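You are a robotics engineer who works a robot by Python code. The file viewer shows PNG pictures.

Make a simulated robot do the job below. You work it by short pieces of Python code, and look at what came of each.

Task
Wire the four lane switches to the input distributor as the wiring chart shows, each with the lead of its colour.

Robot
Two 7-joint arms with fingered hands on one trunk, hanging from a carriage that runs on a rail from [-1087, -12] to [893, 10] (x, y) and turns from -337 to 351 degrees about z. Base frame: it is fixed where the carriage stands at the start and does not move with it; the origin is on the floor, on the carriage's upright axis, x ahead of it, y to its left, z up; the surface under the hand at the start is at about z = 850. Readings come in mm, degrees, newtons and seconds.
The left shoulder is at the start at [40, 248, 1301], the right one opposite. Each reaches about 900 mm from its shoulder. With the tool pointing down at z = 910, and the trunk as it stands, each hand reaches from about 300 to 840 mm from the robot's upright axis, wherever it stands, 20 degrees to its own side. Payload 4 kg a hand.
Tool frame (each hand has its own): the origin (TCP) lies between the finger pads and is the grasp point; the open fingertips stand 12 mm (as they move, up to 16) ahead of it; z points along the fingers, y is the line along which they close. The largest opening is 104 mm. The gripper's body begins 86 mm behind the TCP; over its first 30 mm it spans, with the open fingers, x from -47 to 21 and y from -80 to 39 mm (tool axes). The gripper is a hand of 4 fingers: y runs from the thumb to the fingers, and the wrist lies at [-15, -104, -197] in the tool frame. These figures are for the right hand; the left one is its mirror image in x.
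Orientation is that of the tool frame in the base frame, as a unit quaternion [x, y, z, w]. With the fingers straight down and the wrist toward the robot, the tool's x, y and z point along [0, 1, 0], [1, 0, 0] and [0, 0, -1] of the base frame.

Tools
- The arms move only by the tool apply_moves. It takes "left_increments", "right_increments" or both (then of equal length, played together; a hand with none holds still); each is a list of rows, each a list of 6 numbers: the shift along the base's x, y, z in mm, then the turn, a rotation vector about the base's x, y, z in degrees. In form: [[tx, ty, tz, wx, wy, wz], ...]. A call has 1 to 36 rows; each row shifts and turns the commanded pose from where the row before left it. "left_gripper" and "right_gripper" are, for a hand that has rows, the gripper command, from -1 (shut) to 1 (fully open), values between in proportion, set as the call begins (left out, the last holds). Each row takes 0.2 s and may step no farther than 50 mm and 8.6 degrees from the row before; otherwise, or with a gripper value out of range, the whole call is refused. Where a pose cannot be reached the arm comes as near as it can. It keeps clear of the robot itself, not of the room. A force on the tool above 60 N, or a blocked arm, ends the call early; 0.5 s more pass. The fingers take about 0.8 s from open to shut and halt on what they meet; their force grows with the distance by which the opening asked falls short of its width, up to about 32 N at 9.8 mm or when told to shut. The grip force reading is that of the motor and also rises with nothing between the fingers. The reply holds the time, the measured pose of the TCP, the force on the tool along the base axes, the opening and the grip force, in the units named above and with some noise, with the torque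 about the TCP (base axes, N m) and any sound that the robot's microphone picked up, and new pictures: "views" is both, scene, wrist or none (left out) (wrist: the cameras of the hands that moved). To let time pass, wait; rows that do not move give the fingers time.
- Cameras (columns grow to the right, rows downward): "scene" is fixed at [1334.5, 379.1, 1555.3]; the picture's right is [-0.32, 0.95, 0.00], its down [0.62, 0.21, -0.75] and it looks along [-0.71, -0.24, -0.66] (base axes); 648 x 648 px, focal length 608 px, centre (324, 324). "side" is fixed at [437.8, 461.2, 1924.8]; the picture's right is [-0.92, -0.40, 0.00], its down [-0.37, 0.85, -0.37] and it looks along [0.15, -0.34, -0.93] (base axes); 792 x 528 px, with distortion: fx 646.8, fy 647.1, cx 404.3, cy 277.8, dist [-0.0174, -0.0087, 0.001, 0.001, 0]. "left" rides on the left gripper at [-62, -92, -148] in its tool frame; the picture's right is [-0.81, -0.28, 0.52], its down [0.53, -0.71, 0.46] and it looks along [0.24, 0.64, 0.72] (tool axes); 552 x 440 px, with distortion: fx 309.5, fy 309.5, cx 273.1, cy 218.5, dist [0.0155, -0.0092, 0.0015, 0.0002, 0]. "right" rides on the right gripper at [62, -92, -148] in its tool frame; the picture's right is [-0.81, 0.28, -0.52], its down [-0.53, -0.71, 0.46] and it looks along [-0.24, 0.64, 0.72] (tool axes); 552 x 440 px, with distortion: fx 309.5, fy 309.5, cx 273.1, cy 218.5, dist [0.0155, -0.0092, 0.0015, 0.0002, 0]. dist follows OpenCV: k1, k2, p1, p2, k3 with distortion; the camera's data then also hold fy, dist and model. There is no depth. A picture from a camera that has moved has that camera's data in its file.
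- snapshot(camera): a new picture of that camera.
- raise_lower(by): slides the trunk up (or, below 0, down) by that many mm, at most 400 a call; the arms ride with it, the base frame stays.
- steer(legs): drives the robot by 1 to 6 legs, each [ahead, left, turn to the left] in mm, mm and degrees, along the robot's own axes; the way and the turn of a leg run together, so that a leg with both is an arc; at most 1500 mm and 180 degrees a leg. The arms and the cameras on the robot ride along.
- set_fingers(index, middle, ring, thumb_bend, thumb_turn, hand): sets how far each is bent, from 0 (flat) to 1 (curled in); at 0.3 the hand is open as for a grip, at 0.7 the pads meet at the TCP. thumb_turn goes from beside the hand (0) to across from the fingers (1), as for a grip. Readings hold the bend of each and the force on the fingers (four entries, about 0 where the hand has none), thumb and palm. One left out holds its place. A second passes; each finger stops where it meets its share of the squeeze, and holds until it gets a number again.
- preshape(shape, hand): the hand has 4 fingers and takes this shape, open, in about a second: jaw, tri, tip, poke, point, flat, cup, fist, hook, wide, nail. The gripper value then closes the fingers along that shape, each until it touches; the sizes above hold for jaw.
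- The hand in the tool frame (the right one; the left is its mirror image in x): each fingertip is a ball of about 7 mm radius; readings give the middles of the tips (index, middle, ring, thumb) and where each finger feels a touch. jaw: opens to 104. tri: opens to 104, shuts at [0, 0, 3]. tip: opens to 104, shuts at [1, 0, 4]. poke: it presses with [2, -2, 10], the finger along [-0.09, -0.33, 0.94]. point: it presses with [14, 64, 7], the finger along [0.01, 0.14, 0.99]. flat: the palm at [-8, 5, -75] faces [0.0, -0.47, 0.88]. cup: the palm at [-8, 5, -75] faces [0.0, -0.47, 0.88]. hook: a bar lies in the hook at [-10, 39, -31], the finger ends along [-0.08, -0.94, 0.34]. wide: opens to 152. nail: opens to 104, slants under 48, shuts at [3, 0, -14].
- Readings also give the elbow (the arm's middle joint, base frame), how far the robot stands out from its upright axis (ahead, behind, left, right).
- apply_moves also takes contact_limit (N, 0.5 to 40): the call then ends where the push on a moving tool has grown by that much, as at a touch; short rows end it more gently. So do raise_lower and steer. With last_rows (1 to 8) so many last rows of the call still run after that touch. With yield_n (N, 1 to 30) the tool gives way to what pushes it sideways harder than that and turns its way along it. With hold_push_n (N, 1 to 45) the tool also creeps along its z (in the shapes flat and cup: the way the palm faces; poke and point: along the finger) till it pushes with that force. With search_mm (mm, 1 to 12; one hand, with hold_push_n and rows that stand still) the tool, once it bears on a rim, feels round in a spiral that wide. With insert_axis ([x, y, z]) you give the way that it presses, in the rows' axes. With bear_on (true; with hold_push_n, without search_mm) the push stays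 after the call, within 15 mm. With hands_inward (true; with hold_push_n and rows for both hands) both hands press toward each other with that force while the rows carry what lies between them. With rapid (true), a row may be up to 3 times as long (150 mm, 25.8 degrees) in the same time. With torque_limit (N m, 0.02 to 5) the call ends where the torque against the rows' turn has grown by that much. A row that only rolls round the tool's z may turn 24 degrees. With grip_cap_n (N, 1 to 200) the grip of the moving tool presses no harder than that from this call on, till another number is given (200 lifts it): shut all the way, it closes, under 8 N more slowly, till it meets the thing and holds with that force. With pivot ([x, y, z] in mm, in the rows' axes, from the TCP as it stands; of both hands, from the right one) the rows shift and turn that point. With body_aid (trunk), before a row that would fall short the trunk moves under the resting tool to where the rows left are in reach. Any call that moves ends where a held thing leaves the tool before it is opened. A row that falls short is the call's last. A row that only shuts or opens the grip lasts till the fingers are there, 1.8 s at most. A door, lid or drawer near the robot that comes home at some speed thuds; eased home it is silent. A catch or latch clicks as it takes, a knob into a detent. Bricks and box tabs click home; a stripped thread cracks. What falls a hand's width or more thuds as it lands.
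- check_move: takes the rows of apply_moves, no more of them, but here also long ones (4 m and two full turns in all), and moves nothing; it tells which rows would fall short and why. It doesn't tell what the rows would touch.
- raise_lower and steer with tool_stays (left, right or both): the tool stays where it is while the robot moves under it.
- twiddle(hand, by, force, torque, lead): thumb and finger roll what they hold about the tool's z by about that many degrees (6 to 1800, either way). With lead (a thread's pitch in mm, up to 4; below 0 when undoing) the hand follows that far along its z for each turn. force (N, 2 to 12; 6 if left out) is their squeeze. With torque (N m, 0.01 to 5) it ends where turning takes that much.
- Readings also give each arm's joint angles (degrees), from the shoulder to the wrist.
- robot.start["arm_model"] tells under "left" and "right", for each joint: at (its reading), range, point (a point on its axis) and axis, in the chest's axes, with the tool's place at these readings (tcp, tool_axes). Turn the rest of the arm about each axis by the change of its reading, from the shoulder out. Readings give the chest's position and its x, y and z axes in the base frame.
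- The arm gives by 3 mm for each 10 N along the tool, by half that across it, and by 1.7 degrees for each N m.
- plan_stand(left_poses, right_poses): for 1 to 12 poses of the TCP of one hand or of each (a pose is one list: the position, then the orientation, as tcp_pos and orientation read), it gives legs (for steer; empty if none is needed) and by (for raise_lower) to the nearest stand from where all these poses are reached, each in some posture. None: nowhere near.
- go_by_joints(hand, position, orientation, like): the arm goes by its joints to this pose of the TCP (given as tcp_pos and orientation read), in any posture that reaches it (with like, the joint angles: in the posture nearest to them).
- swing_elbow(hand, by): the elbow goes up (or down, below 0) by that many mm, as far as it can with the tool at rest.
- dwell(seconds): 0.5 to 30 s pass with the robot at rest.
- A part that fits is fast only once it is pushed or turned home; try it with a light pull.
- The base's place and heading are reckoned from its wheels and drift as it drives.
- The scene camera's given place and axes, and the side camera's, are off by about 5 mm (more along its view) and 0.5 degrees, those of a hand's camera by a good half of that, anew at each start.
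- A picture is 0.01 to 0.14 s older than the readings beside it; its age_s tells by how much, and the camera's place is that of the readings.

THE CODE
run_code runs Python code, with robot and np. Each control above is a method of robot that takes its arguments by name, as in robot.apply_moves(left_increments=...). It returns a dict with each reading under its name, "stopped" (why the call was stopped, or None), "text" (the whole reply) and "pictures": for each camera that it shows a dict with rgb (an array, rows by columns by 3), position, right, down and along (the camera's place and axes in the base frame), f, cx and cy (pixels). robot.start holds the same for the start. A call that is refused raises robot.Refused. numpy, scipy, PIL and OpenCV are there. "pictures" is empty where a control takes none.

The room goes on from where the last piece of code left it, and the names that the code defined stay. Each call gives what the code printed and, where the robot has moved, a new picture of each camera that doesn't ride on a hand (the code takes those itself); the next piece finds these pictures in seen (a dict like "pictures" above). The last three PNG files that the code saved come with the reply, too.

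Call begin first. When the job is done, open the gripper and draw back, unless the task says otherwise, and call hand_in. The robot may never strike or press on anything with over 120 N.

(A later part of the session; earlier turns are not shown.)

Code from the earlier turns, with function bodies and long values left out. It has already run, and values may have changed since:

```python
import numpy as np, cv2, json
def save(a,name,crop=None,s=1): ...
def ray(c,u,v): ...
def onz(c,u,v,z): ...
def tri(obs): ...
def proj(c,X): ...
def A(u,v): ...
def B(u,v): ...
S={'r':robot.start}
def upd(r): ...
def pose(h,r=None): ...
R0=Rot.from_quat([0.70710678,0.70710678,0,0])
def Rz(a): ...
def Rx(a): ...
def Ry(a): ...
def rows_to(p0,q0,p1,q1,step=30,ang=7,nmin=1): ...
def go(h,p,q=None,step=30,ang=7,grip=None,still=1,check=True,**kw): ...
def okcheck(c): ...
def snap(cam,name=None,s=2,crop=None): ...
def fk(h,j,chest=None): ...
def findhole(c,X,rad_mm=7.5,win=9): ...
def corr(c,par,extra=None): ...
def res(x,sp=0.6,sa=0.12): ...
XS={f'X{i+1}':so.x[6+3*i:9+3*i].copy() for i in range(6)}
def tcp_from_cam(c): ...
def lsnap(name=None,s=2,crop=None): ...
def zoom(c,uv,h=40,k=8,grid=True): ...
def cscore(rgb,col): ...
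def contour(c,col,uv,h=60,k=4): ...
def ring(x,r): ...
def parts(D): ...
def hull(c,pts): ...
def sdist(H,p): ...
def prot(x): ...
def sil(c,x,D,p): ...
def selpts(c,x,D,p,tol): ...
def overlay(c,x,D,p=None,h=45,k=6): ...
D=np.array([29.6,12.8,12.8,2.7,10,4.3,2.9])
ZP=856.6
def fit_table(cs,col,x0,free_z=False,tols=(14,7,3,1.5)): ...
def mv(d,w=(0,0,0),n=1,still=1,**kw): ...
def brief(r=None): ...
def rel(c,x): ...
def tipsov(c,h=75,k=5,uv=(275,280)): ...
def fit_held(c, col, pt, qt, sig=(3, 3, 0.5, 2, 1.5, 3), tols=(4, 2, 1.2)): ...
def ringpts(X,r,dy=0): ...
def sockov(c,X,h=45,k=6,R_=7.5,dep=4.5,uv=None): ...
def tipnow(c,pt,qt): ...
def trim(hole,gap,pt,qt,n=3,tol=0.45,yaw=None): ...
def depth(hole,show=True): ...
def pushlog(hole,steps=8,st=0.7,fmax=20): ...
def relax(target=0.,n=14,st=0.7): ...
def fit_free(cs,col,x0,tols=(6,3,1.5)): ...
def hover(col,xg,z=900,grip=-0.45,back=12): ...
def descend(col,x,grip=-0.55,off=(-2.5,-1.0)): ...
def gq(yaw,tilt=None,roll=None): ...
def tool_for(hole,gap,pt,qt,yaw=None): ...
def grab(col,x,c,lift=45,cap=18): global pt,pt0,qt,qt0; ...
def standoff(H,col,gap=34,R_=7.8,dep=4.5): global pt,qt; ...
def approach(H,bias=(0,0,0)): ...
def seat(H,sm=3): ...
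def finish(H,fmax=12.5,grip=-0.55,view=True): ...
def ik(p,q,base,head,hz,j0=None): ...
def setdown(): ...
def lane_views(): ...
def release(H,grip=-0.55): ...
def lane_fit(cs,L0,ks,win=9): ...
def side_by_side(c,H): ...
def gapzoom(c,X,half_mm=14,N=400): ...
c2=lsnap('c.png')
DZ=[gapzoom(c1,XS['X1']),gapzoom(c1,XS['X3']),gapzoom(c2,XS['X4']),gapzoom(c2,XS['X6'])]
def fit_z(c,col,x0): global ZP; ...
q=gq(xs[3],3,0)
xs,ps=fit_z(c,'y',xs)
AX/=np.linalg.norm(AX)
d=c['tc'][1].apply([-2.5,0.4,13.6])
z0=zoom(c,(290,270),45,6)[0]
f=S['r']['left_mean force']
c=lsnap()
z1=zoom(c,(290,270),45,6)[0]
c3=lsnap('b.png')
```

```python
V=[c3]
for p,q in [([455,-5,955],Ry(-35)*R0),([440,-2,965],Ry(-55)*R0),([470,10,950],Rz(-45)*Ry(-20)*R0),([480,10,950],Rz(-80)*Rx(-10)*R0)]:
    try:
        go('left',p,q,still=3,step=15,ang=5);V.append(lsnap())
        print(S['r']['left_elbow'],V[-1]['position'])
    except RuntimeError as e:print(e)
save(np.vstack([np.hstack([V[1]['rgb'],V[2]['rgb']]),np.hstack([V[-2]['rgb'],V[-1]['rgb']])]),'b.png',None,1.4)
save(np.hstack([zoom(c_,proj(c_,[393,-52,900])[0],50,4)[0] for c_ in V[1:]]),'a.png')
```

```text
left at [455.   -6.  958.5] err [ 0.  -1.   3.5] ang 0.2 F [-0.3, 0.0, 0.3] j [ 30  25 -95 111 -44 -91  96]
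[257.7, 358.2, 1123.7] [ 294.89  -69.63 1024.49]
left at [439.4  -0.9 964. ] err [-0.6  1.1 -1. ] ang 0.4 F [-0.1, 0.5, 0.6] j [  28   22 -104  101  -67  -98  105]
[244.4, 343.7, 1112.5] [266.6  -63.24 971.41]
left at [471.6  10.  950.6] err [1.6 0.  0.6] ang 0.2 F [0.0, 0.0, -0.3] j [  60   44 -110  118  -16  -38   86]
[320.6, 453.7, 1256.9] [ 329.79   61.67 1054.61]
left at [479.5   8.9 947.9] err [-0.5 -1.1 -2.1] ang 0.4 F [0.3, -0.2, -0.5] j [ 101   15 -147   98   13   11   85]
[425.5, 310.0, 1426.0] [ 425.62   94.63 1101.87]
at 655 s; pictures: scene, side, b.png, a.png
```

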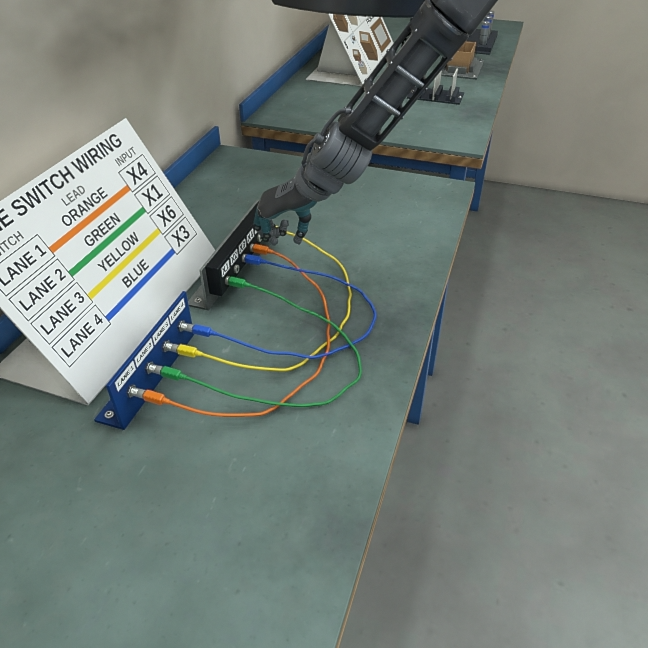

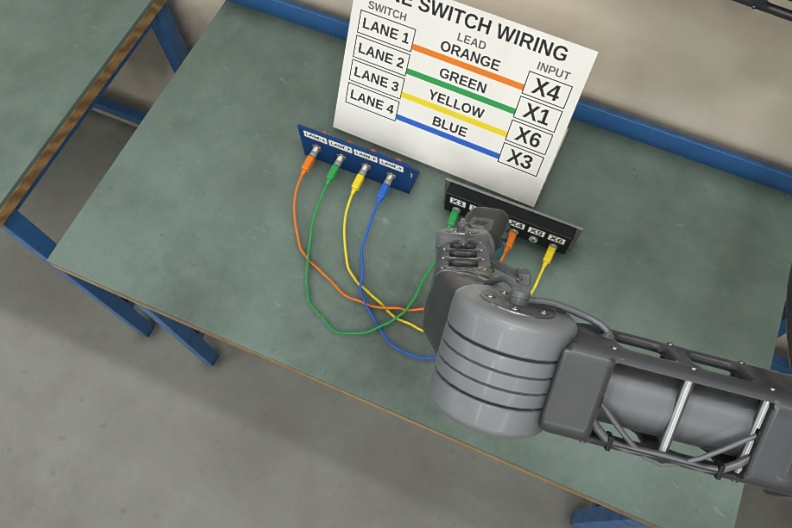

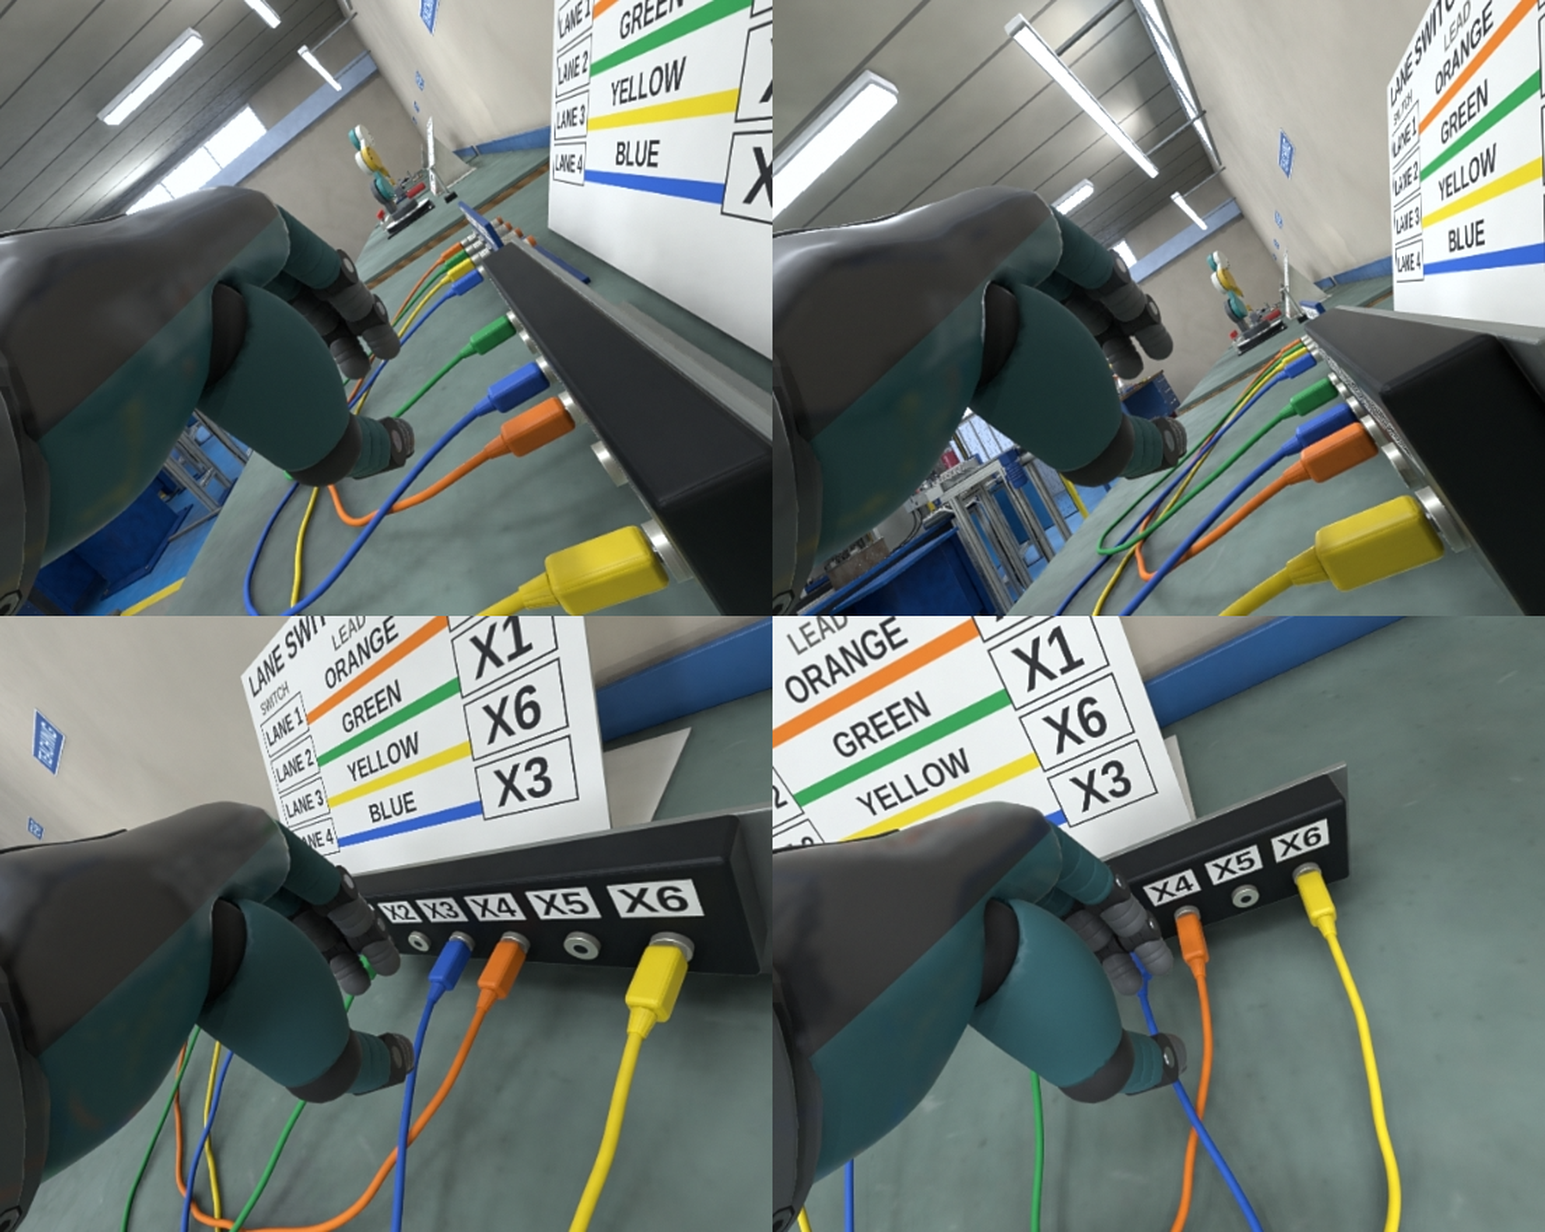

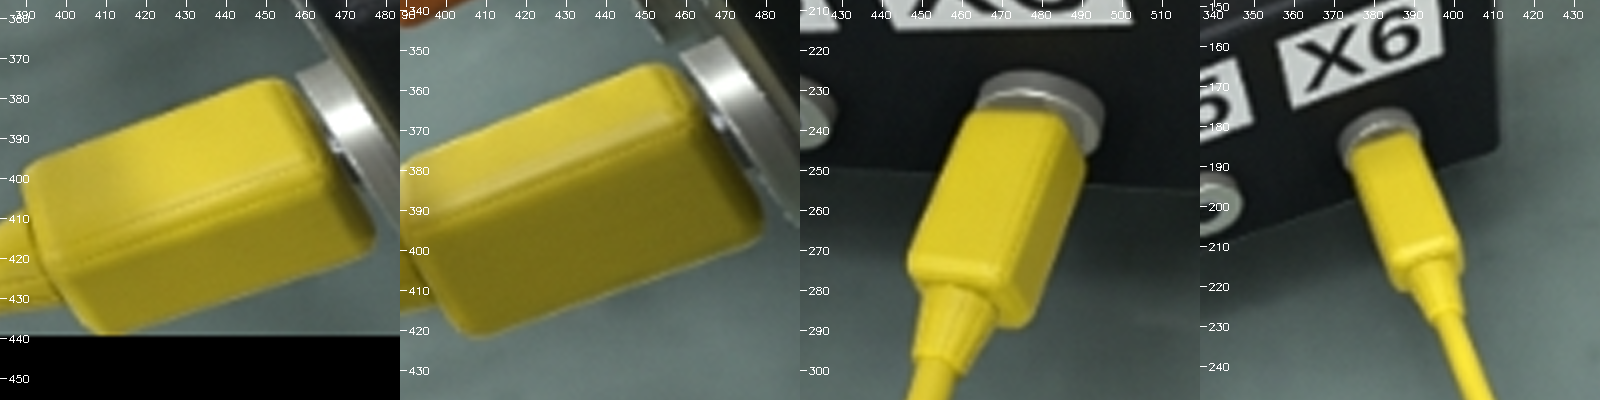

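```python
import inspect
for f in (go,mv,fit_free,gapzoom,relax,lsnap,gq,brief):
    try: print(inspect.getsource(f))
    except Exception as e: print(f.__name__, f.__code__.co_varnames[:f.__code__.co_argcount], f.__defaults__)
try:
    print(fit_free(V,'y',[393,-49,900,-90,0,0]))
except Exception as e: print('err',e)
try:
    print(fit_free(V,'o',[465.5,-49,900,-90,0,0]))
except Exception as e: print('err',e)
```

```text
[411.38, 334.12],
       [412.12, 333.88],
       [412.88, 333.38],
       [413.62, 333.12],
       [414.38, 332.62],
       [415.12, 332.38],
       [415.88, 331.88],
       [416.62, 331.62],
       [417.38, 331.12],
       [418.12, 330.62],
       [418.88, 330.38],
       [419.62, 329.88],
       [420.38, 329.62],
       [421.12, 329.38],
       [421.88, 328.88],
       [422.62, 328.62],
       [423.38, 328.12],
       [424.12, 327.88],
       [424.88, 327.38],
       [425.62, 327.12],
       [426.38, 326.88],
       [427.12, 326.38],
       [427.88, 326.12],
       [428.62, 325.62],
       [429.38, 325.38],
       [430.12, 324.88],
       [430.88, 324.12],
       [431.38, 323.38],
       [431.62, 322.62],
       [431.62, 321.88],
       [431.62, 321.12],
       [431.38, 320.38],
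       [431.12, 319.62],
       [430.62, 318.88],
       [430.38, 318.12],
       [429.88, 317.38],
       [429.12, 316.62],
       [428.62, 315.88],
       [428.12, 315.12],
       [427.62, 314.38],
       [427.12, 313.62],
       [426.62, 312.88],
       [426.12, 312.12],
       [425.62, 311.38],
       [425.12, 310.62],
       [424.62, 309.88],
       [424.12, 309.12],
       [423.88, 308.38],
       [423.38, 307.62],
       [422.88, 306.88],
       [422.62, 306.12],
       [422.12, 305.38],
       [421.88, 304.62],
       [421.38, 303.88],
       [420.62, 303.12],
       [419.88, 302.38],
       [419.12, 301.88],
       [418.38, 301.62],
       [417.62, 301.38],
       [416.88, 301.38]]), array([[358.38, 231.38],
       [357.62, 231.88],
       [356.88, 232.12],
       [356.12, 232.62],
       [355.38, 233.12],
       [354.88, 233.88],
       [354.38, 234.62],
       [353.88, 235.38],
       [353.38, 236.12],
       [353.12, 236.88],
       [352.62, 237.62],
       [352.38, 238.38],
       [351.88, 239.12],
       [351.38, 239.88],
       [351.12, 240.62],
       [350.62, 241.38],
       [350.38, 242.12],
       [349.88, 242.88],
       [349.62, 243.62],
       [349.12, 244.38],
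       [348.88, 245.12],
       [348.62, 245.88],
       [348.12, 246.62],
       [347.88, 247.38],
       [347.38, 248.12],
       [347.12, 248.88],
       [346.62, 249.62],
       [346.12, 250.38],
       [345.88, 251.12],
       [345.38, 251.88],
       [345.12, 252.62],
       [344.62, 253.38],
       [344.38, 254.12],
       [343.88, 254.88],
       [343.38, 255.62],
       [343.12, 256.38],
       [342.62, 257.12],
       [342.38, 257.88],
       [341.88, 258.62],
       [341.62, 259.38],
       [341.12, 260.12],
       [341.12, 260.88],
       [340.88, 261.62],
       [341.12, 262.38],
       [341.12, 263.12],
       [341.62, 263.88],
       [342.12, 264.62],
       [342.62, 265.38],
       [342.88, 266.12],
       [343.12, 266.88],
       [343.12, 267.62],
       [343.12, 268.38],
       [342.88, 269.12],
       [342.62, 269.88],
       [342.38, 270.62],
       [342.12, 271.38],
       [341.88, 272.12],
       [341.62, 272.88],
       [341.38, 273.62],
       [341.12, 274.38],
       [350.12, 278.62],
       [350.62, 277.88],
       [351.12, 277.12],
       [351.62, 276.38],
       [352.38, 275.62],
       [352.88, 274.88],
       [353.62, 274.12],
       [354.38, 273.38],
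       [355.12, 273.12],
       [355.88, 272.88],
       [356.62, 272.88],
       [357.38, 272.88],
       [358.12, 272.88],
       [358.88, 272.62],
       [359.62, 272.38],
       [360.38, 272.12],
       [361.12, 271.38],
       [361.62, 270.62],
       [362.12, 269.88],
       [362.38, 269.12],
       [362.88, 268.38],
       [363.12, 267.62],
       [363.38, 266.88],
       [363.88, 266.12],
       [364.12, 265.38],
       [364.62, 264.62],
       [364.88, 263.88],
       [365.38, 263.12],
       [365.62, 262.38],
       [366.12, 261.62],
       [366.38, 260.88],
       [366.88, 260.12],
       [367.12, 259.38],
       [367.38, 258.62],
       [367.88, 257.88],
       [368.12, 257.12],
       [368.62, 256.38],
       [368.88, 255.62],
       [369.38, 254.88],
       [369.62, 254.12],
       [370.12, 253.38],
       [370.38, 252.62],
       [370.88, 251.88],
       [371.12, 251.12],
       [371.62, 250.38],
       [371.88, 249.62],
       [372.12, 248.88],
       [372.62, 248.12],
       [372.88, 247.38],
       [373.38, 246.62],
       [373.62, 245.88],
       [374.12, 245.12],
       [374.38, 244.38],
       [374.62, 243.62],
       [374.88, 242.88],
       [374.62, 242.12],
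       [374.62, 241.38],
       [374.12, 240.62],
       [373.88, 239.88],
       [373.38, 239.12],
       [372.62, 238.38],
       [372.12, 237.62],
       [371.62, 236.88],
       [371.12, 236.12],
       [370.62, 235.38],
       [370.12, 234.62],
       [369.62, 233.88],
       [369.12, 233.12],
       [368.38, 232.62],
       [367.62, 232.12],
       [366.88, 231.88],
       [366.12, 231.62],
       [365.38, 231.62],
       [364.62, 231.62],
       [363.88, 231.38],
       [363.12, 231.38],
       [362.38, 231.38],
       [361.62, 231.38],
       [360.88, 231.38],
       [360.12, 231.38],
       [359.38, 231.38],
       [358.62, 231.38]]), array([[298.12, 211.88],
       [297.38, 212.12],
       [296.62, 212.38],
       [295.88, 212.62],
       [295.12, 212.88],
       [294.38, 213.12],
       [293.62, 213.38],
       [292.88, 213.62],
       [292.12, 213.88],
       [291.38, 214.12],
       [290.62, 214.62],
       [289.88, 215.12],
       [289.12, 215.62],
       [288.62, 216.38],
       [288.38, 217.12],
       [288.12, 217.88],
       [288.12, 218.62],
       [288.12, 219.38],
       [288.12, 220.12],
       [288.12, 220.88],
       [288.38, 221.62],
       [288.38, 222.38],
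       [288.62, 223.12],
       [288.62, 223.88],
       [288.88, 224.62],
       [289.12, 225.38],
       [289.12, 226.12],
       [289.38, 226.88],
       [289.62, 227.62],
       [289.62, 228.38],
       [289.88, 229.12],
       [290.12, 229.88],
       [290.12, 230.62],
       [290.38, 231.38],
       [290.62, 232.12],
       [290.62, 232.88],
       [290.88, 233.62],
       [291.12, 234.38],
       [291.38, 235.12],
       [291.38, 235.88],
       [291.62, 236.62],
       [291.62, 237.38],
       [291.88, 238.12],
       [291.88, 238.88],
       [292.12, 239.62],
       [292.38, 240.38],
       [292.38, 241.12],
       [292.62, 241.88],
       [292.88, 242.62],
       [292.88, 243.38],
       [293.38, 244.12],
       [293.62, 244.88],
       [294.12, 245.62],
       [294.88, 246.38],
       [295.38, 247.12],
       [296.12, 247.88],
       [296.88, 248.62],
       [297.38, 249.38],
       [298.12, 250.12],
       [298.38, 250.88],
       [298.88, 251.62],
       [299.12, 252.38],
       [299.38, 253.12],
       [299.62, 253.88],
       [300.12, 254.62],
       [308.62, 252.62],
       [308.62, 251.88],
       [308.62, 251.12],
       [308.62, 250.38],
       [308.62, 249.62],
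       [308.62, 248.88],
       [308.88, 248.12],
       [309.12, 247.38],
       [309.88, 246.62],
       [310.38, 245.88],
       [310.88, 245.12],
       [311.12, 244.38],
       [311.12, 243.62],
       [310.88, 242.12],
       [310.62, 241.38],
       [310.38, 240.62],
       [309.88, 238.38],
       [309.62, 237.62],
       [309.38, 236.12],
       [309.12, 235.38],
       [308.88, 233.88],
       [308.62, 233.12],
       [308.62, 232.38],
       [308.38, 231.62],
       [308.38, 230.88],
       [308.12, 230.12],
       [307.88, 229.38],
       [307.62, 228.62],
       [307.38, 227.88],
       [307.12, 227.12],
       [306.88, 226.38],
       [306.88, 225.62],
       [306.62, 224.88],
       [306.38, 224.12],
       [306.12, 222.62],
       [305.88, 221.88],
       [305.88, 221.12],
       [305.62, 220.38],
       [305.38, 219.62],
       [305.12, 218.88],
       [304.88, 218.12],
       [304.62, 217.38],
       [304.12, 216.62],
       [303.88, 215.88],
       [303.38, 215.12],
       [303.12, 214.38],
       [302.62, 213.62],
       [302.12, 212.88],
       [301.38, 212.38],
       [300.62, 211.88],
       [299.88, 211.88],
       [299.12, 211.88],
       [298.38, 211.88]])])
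at 655 s; pictures: none, as the robot has not moved
```

```python
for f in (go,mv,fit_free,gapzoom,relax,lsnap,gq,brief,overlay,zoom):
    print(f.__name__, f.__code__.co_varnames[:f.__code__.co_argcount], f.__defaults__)
for col,x in (('y',393),('o',465.5),('b',501.3),('g',574)):
    try:
        r=fit_free(V,col,[x,-49,900,-90,0,0])
        print(col,[np.round(a,2) for a in r[:-1] if np.size(a)<20])
    except Exception as e: print(col,'err',e)
from PIL import Image
Image.fromarray(V[0]['rgb']).resize((1104,880),Image.LANCZOS).save('v0.png')
Image.fromarray(V[1]['rgb']).resize((1104,880),Image.LANCZOS).save('v1.png')
Image.fromarray(V[4]['rgb']).resize((1104,880),Image.LANCZOS).save('v4.png')
```

```text
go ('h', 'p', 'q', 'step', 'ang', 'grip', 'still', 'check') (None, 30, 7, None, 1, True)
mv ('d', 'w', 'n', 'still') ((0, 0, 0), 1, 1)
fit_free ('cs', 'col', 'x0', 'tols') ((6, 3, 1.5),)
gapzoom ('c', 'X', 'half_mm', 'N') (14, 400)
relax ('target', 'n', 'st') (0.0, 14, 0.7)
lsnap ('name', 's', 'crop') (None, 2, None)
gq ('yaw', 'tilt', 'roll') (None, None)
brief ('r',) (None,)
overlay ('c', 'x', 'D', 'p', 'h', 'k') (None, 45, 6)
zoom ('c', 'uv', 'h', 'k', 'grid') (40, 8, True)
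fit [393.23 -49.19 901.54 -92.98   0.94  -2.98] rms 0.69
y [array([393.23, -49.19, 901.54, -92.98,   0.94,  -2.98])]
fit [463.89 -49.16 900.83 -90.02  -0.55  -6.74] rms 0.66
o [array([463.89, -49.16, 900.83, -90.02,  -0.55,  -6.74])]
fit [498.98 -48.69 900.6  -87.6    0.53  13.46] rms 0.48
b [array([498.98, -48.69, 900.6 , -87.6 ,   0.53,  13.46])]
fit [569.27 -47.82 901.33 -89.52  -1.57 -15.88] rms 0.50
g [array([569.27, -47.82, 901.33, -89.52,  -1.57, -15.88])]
at 655 s; pictures: v0.png, v1.png, v4.png
```

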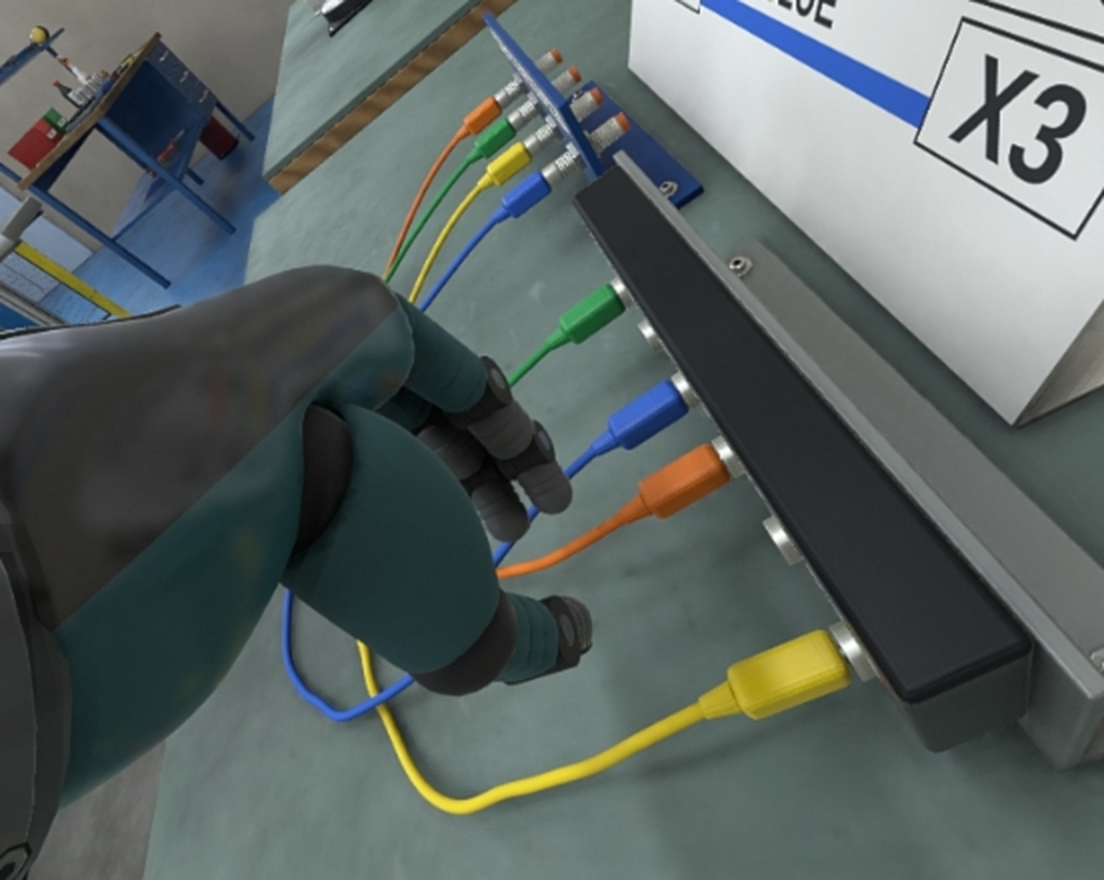

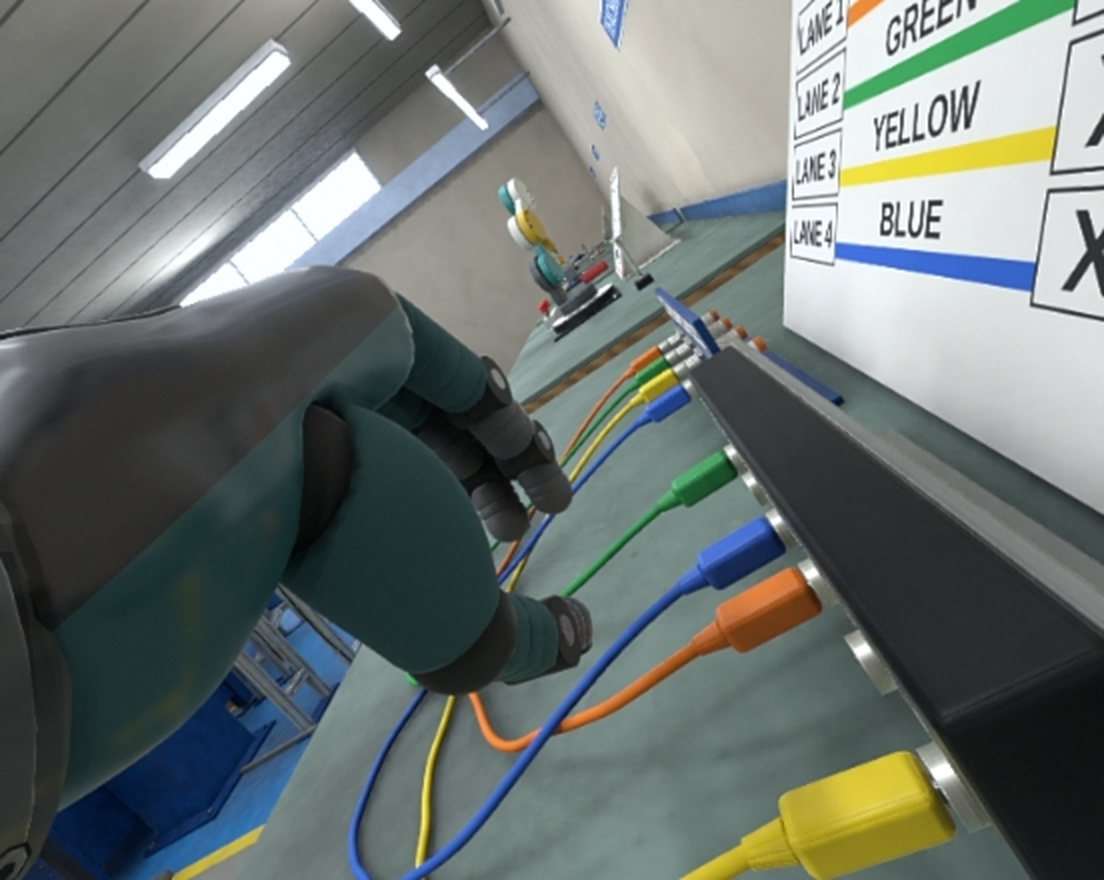

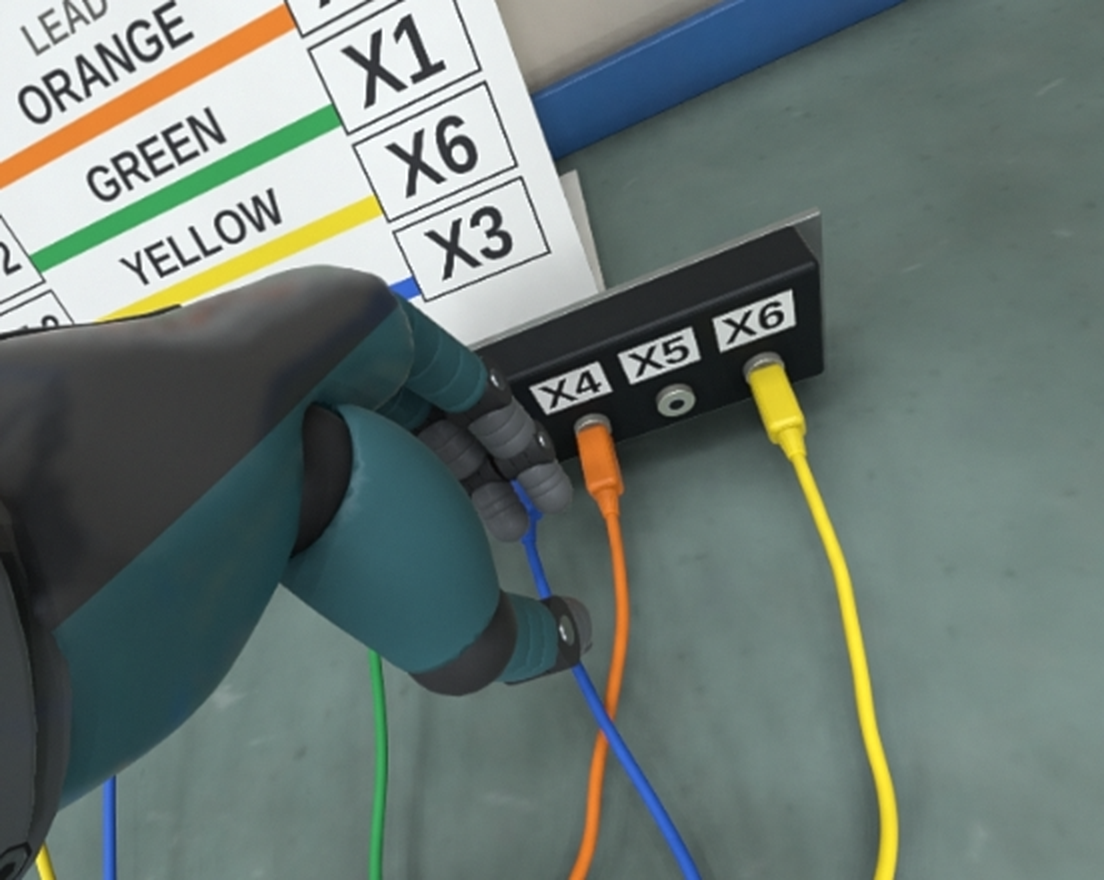

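```python
from PIL import Image
def crop(c,u,v,h=30,k=12):
    im=Image.fromarray(c['rgb']).crop((u-h,v-h,u+h,v+h)).resize((2*h*k,2*h*k),Image.BICUBIC)
    return im
a=crop(V[0],412,330,40,9); b=crop(V[0],352,236,40,9)
W=Image.new('RGB',(1440,720)); W.paste(a,(0,0)); W.paste(b,(720,0)); W.save('z0.png')
a=crop(V[1],455,400,40,9); b=crop(V[1],395,298,40,9)
W=Image.new('RGB',(1440,720)); W.paste(a,(0,0)); W.paste(b,(720,0)); W.save('z1.png')
r=robot.dwell(seconds=0.5); print(r['text'][:1500])
```

```text
clock: 655.0
left_tcp_pos: [479.3, 8.8, 947.9]
left_orientation: [0.993, 0.085, -0.084, 0.007]
left_force: [0.2, -0.3, -0.2]
left_mean force: [-0.33, -0.27, 0.28]
left_torque: [0.0, 0.0, -0.03]
left_width: 26.5
left_grasp_force: 0.1
left_shape: tri
left_bend: [0.59, 0.6, 0.95, 0.59, 1.0]
left_finger forces: [0.0, 0.0, 0.0, 0.1, 0.0, 0.1]
left_fingertips: [[-8.3, 19.3, 3.9], [9.3, 20.7, 3.9], [25.0, -6.9, -55.9], [0.8, -21.6, 2.9]]
left_joint angles: [101.2, 14.6, -147.0, 98.2, 12.9, 11.3, 85.3]
left_elbow: [425.5, 310.0, 1426.0]
right_tcp_pos: [880.4, -187.8, 1486.7]
right_orientation: [0.692, 0.673, 0.166, 0.204]
right_force: [0.0, 0.0, -1.1]
right_mean force: [-0.02, 0.23, -0.24]
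right_torque: [-0.02, 0.04, -0.01]
right_width: 103.9
right_grasp_force: 0.1
right_shape: jaw
right_bend: [0.3, 0.3, 0.3, 0.3, 0.97]
right_finger forces: [0.1, 0.0, 0.0, 0.1, 0.0, 0.1]
right_fingertips: [[6.2, 58.1, 3.0], [-12.0, 58.8, 4.0], [-28.0, 58.6, 0.7], [-0.1, -59.6, 2.1]]
right_joint angles: [83.1, 3.9, -19.0, 55.2, 6.3, -69.9, 13.5]
right_elbow: [428.8, -262.2, 1378.6]
trunk travel left (down, up): [-512.0, 251.0]
robot x, y, heading: [65.8, -4.2, -0.3]
stands out: [878.0, 94.0, 387.0, 327.0]
chest position: [65.3, -0.6, 1387.6]
chest axes: [[1.0, -0.0049, 0.0], [0.0049, 1.0, 0.0], [0.0, 0.0, 1.0]]
at 655 s; pictures: scene, side, z0.png, z1.png
```

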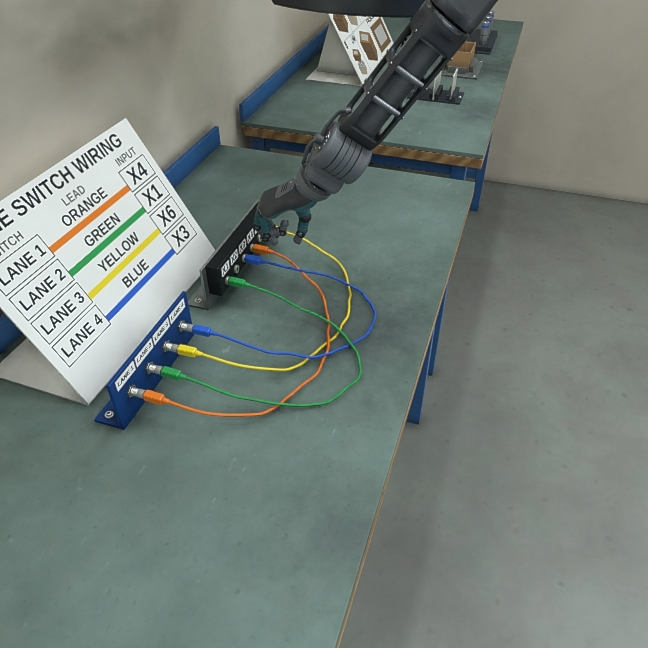

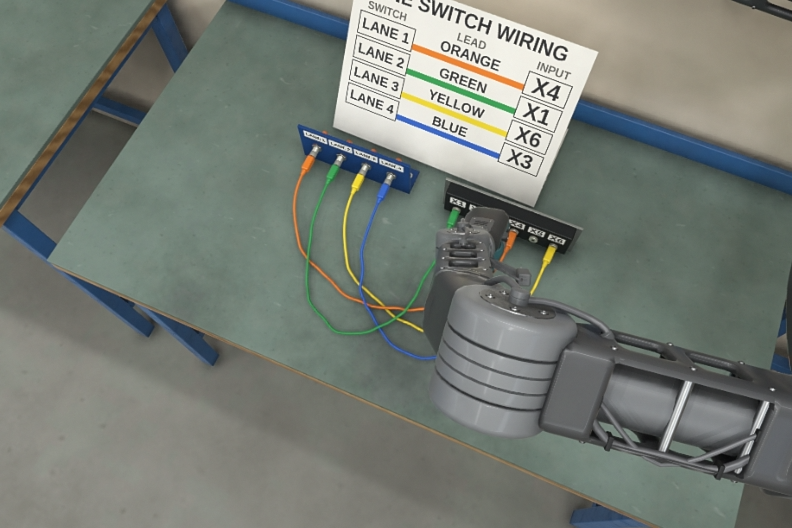

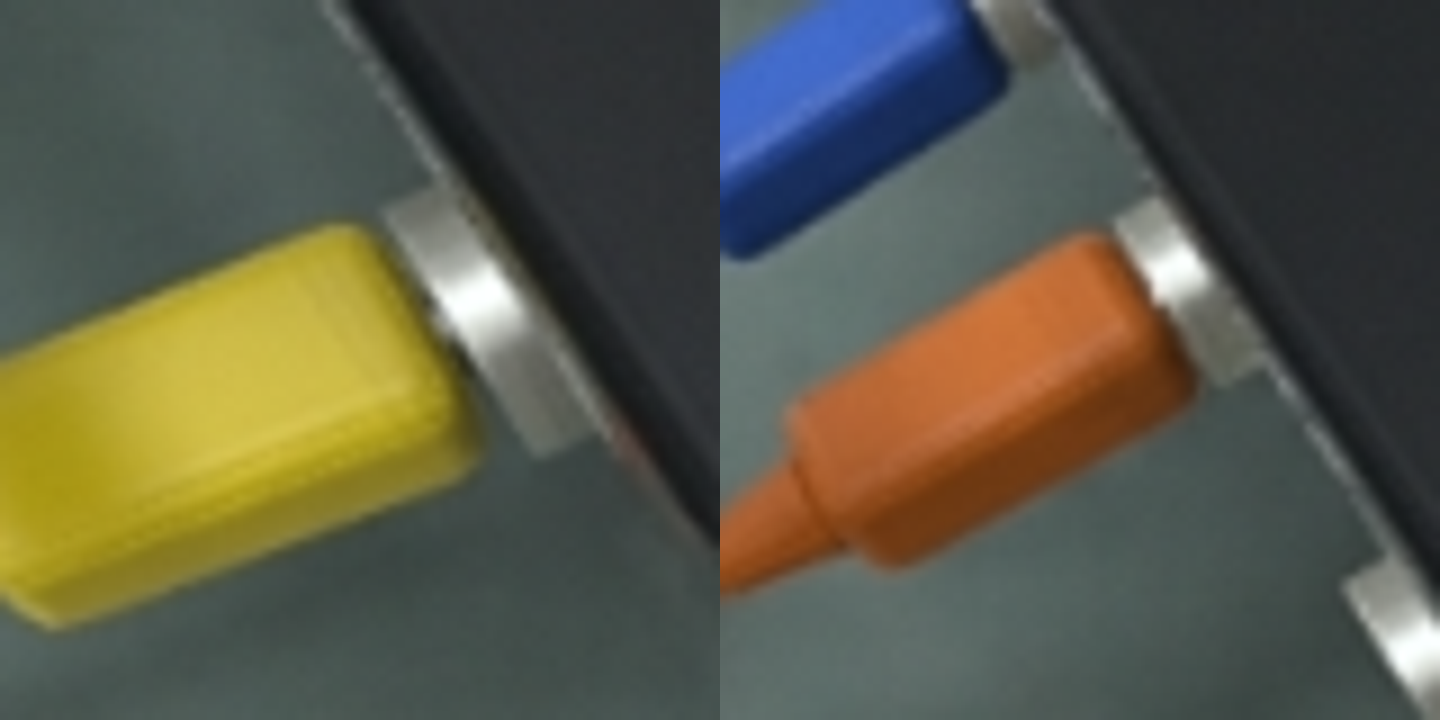

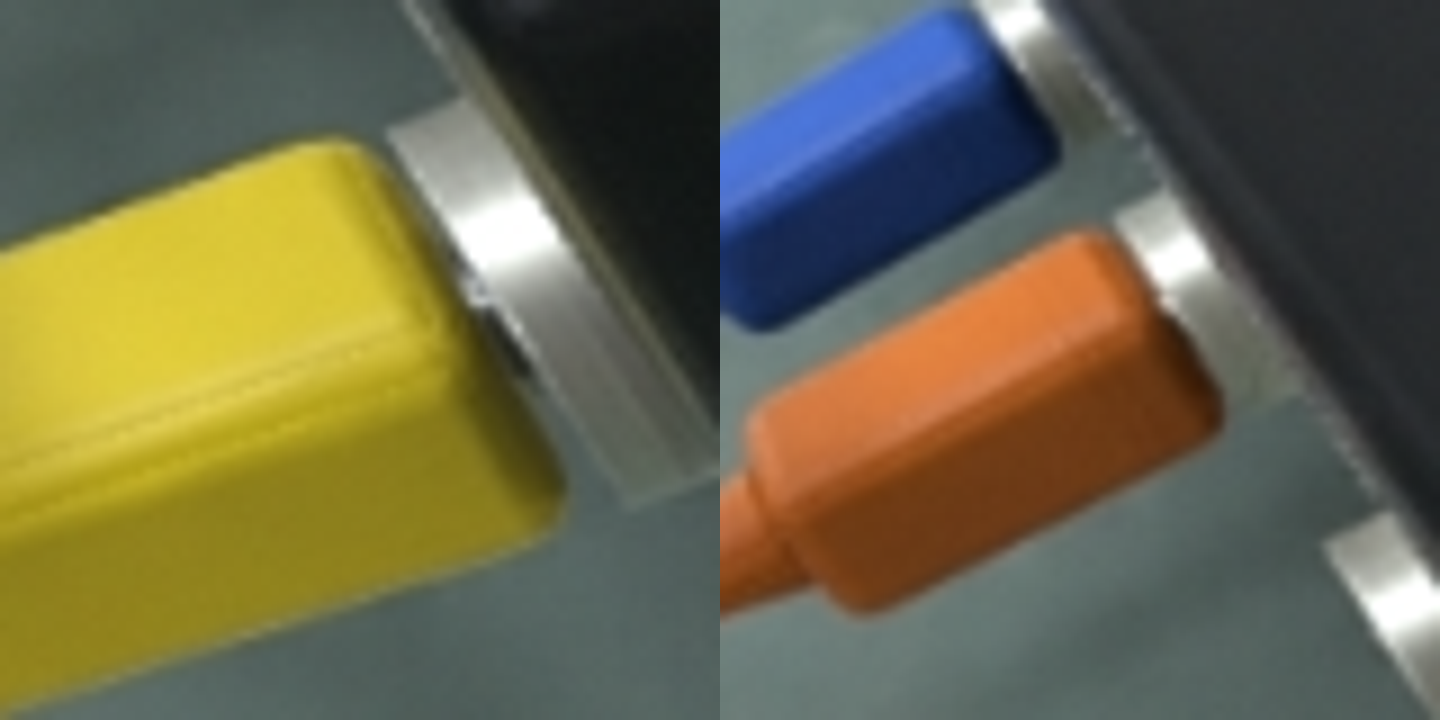

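```python
r=mv([0,30,100],n=5)
brief(r)
q=gq(-90,1,3)
print(q)
from scipy.spatial.transform import Rotation as Rot
qq=q if np.shape(q)==(4,) else (q.as_quat() if hasattr(q,'as_quat') else Rot.from_matrix(q).as_quat())
print(qq, gq(-90))
try:
    r=robot.go_by_joints(hand='left',position=[430,30,1050],orientation=list(map(float,qq)),like=[30,25,-80,115,-5,-88,83])
    print(r['text'][:900])
except Exception as e: print('refused',e)
```

```text
tcp [478.9, 40.5, 1049.8] F [0.2, -0.2, 0.0] T [0.0, 0.01, -0.03] w 26.5 g 0.0 ff [0.0, 0.0, 0.0, 0.0, 0.0, 0.1]
Rotation.from_matrix(array([[-0.  ,  1.  ,  0.05],
                            [ 1.  ,  0.  , -0.02],
                            [-0.02,  0.05, -1.  ]]))
[0.71 0.71 0.01 0.02] Rotation.from_matrix(array([[-0.  ,  1.  ,  0.01],
                            [ 1.  ,  0.  , -0.02],
                            [-0.02,  0.01, -1.  ]]))
clock: 660.7
left_tcp_pos: [430.2, 30.8, 1050.5]
left_orientation: [0.707, 0.706, 0.013, 0.028]
left_force: [-0.1, 1.2, 0.5]
left_torque: [-0.01, 0.0, 0.03]
left_width: 26.5
left_grasp_force: 0.0
left_shape: tri
left_bend: [0.59, 0.6, 0.95, 0.59, 1.0]
left_finger forces: [0.0, 0.0, 0.0, 0.0, 0.0, 0.0]
left_fingertips: [[-8.3, 19.3, 3.9], [9.3, 20.7, 3.9], [25.0, -6.9, -55.9], [0.8, -21.6, 2.9]]
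left_joint angles: [23.7, 27.5, -64.5, 133.5, -3.6, -101.2, 67.6]
left_elbow: [237.5, 372.5, 1121.9]
right_tcp_pos: [880.5, -187.9, 1486.7]
right_orientation: [0.692, 0.673, 0.166, 0.204]
right_force: [0.2, 0.3, -1.1]
right_torque: [-0.02, 0.0, -0.01]
right_width: 103.9
right_grasp_force: 0.0
right_shape: jaw
right_bend: [0.3, 0.3, 0.3, 0.3, 0.97]
right_finger forces: [0.0, 0.0, 0.0, 0.0, 0.0, 0.0]
right_fingertips: [[6.2, 58.1, 3.0], [-12.0, 58.8, 4.0], [-28.0, 58.6, 0.7], [-0.1, -59.6, 2.1]]
rig
at 661 s; pictures: scene, side
```

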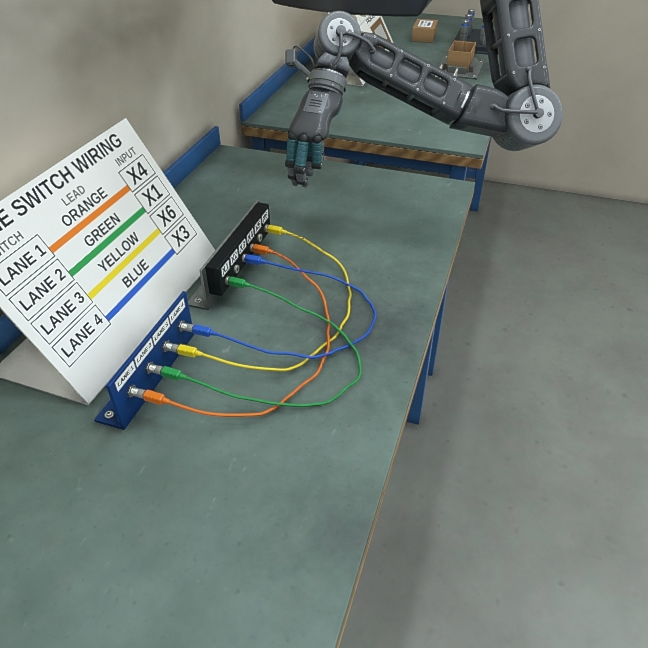

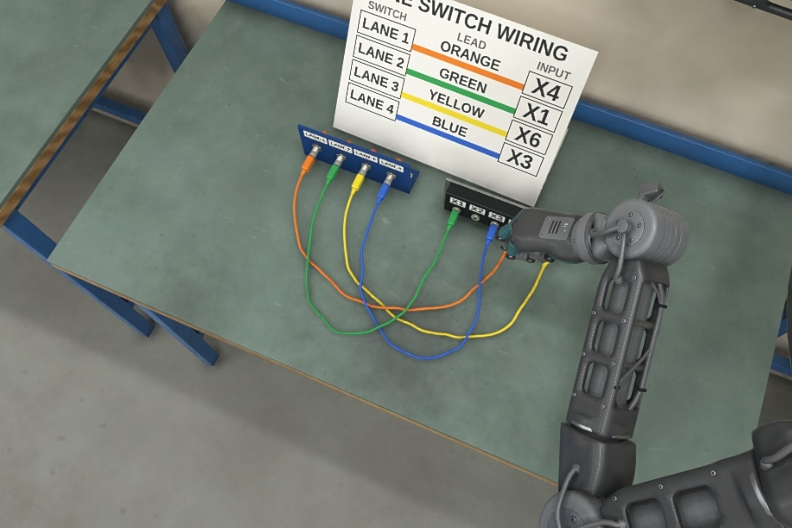

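```python
q=gq(-89.7,1,1)
r=go('left',[393,-30,975],q,grip=-0.45); brief(r)
r=go('left',[393,-38,940],q,step=10); brief(r)
print(r['left_joint angles'])
c=lsnap('h.png')
x=fit_free([c]+V,'y',[393.2,-49.2,901.5,-93,1,-3])[0]
print(rel(c,x))
```

```text
CHECK: left hand would fall short: row 9, 10, 11, 12 (row 9: joint 6, 7 at its end (1 is at the shoulder); short by 9.0 mm and 6.0 degrees; another posture of the arm reaches the last pose; with body_aid the robot looks for a place from which the rows are in reach)
left fingertips at the last pose, as now bent (base frame): [[356.0, -22.0, 976.0], [338.0, -19.0, 976.0], [315.0, -55.0, 1029.0], [339.0, -60.0, 968.0]]
Traceback (most recent call last):
  File "code96", line 3, in <module>
    r=go('left',[393,-30,975],q,grip=-0.45); brief(r)
  File "code4", line 21, in go
    print('CHECK:',c['text']); raise RuntimeError('unreachable')
                               ^^^^^^^^^^^^^^^^^^^^^^^^^^^^^^^^^
RuntimeError: unreachable
at 661 s; pictures: scene, side
```

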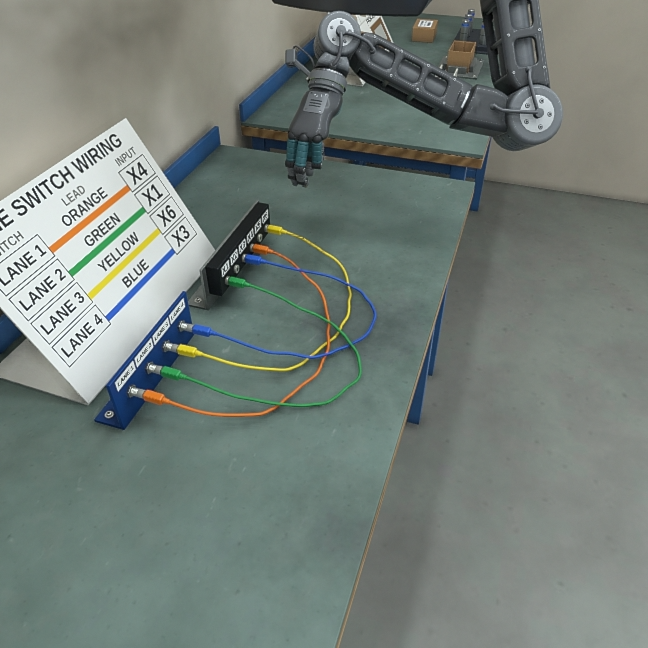

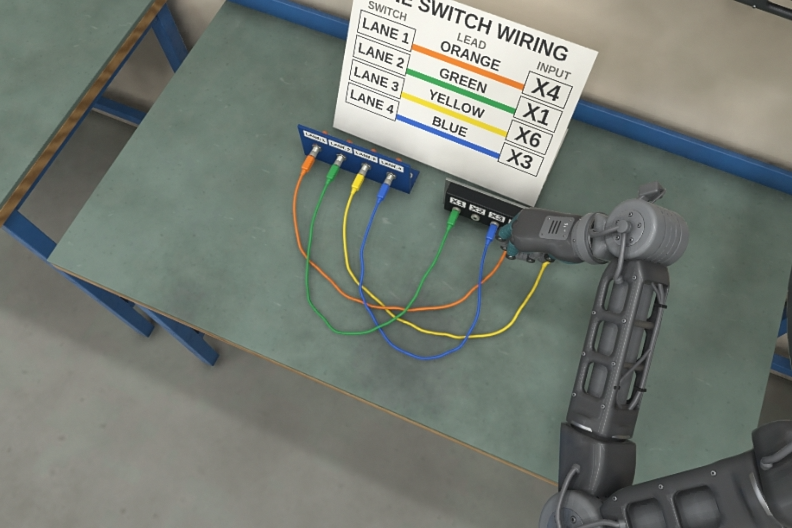

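```python
r=upd(robot.dwell(seconds=0.5)); print(pose('left'))
q=gq(-89.7,1,1)
r=go('left',[393,-30,975],q,grip=-0.45); brief()
r=go('left',[393,-38,940],q,step=10); brief()
print(S['r']['left_joint angles'])
c=lsnap('h.png')
x=fit_free([c]+V,'y',[393.2,-49.2,901.5,-93,1,-3])[0]
print(rel(c,x))
```

```text
(array([ 430.4,   30.5, 1050.3]), Rotation.from_matrix(array([[ 0.  ,  1.  ,  0.06],
                            [ 1.  , -0.  , -0.02],
                            [-0.02,  0.06, -1.  ]])))
left at [392.4 -28.8 974.7] err [-0.6  1.2 -0.3] ang 0.3 F [-0.2, 0.1, 0.3] j [ 19  19 -73 122 -12 -98  73]
tcp [392.4, -28.8, 974.7] F [-0.2, 0.1, 0.3] T [-0.01, -0.01, 0.01] w 28.5 g 0.2 ff [0.1, 0.0, 0.1, 0.1, 0.0, 0.0]
left at [393.2 -37.6 939.6] err [ 0.2  0.4 -0.4] ang 0.3 F [0.2, -0.1, 0.0] j [ 18  18 -75 116 -14 -93  75]
tcp [393.2, -37.6, 939.6] F [0.2, -0.1, 0.0] T [-0.01, 0.04, 0.01] w 28.5 g 0.0 ff [0.0, 0.0, 0.0, 0.0, 0.1, 0.0]
[18.1, 18.3, -75.0, 115.9, -14.2, -92.9, 75.4]
fit [393.07 -49.16 901.57 -93.35   0.92  -3.15] rms 0.79
[-10.41   1.13  38.64]
at 664 s; pictures: scene, side, h.png
```

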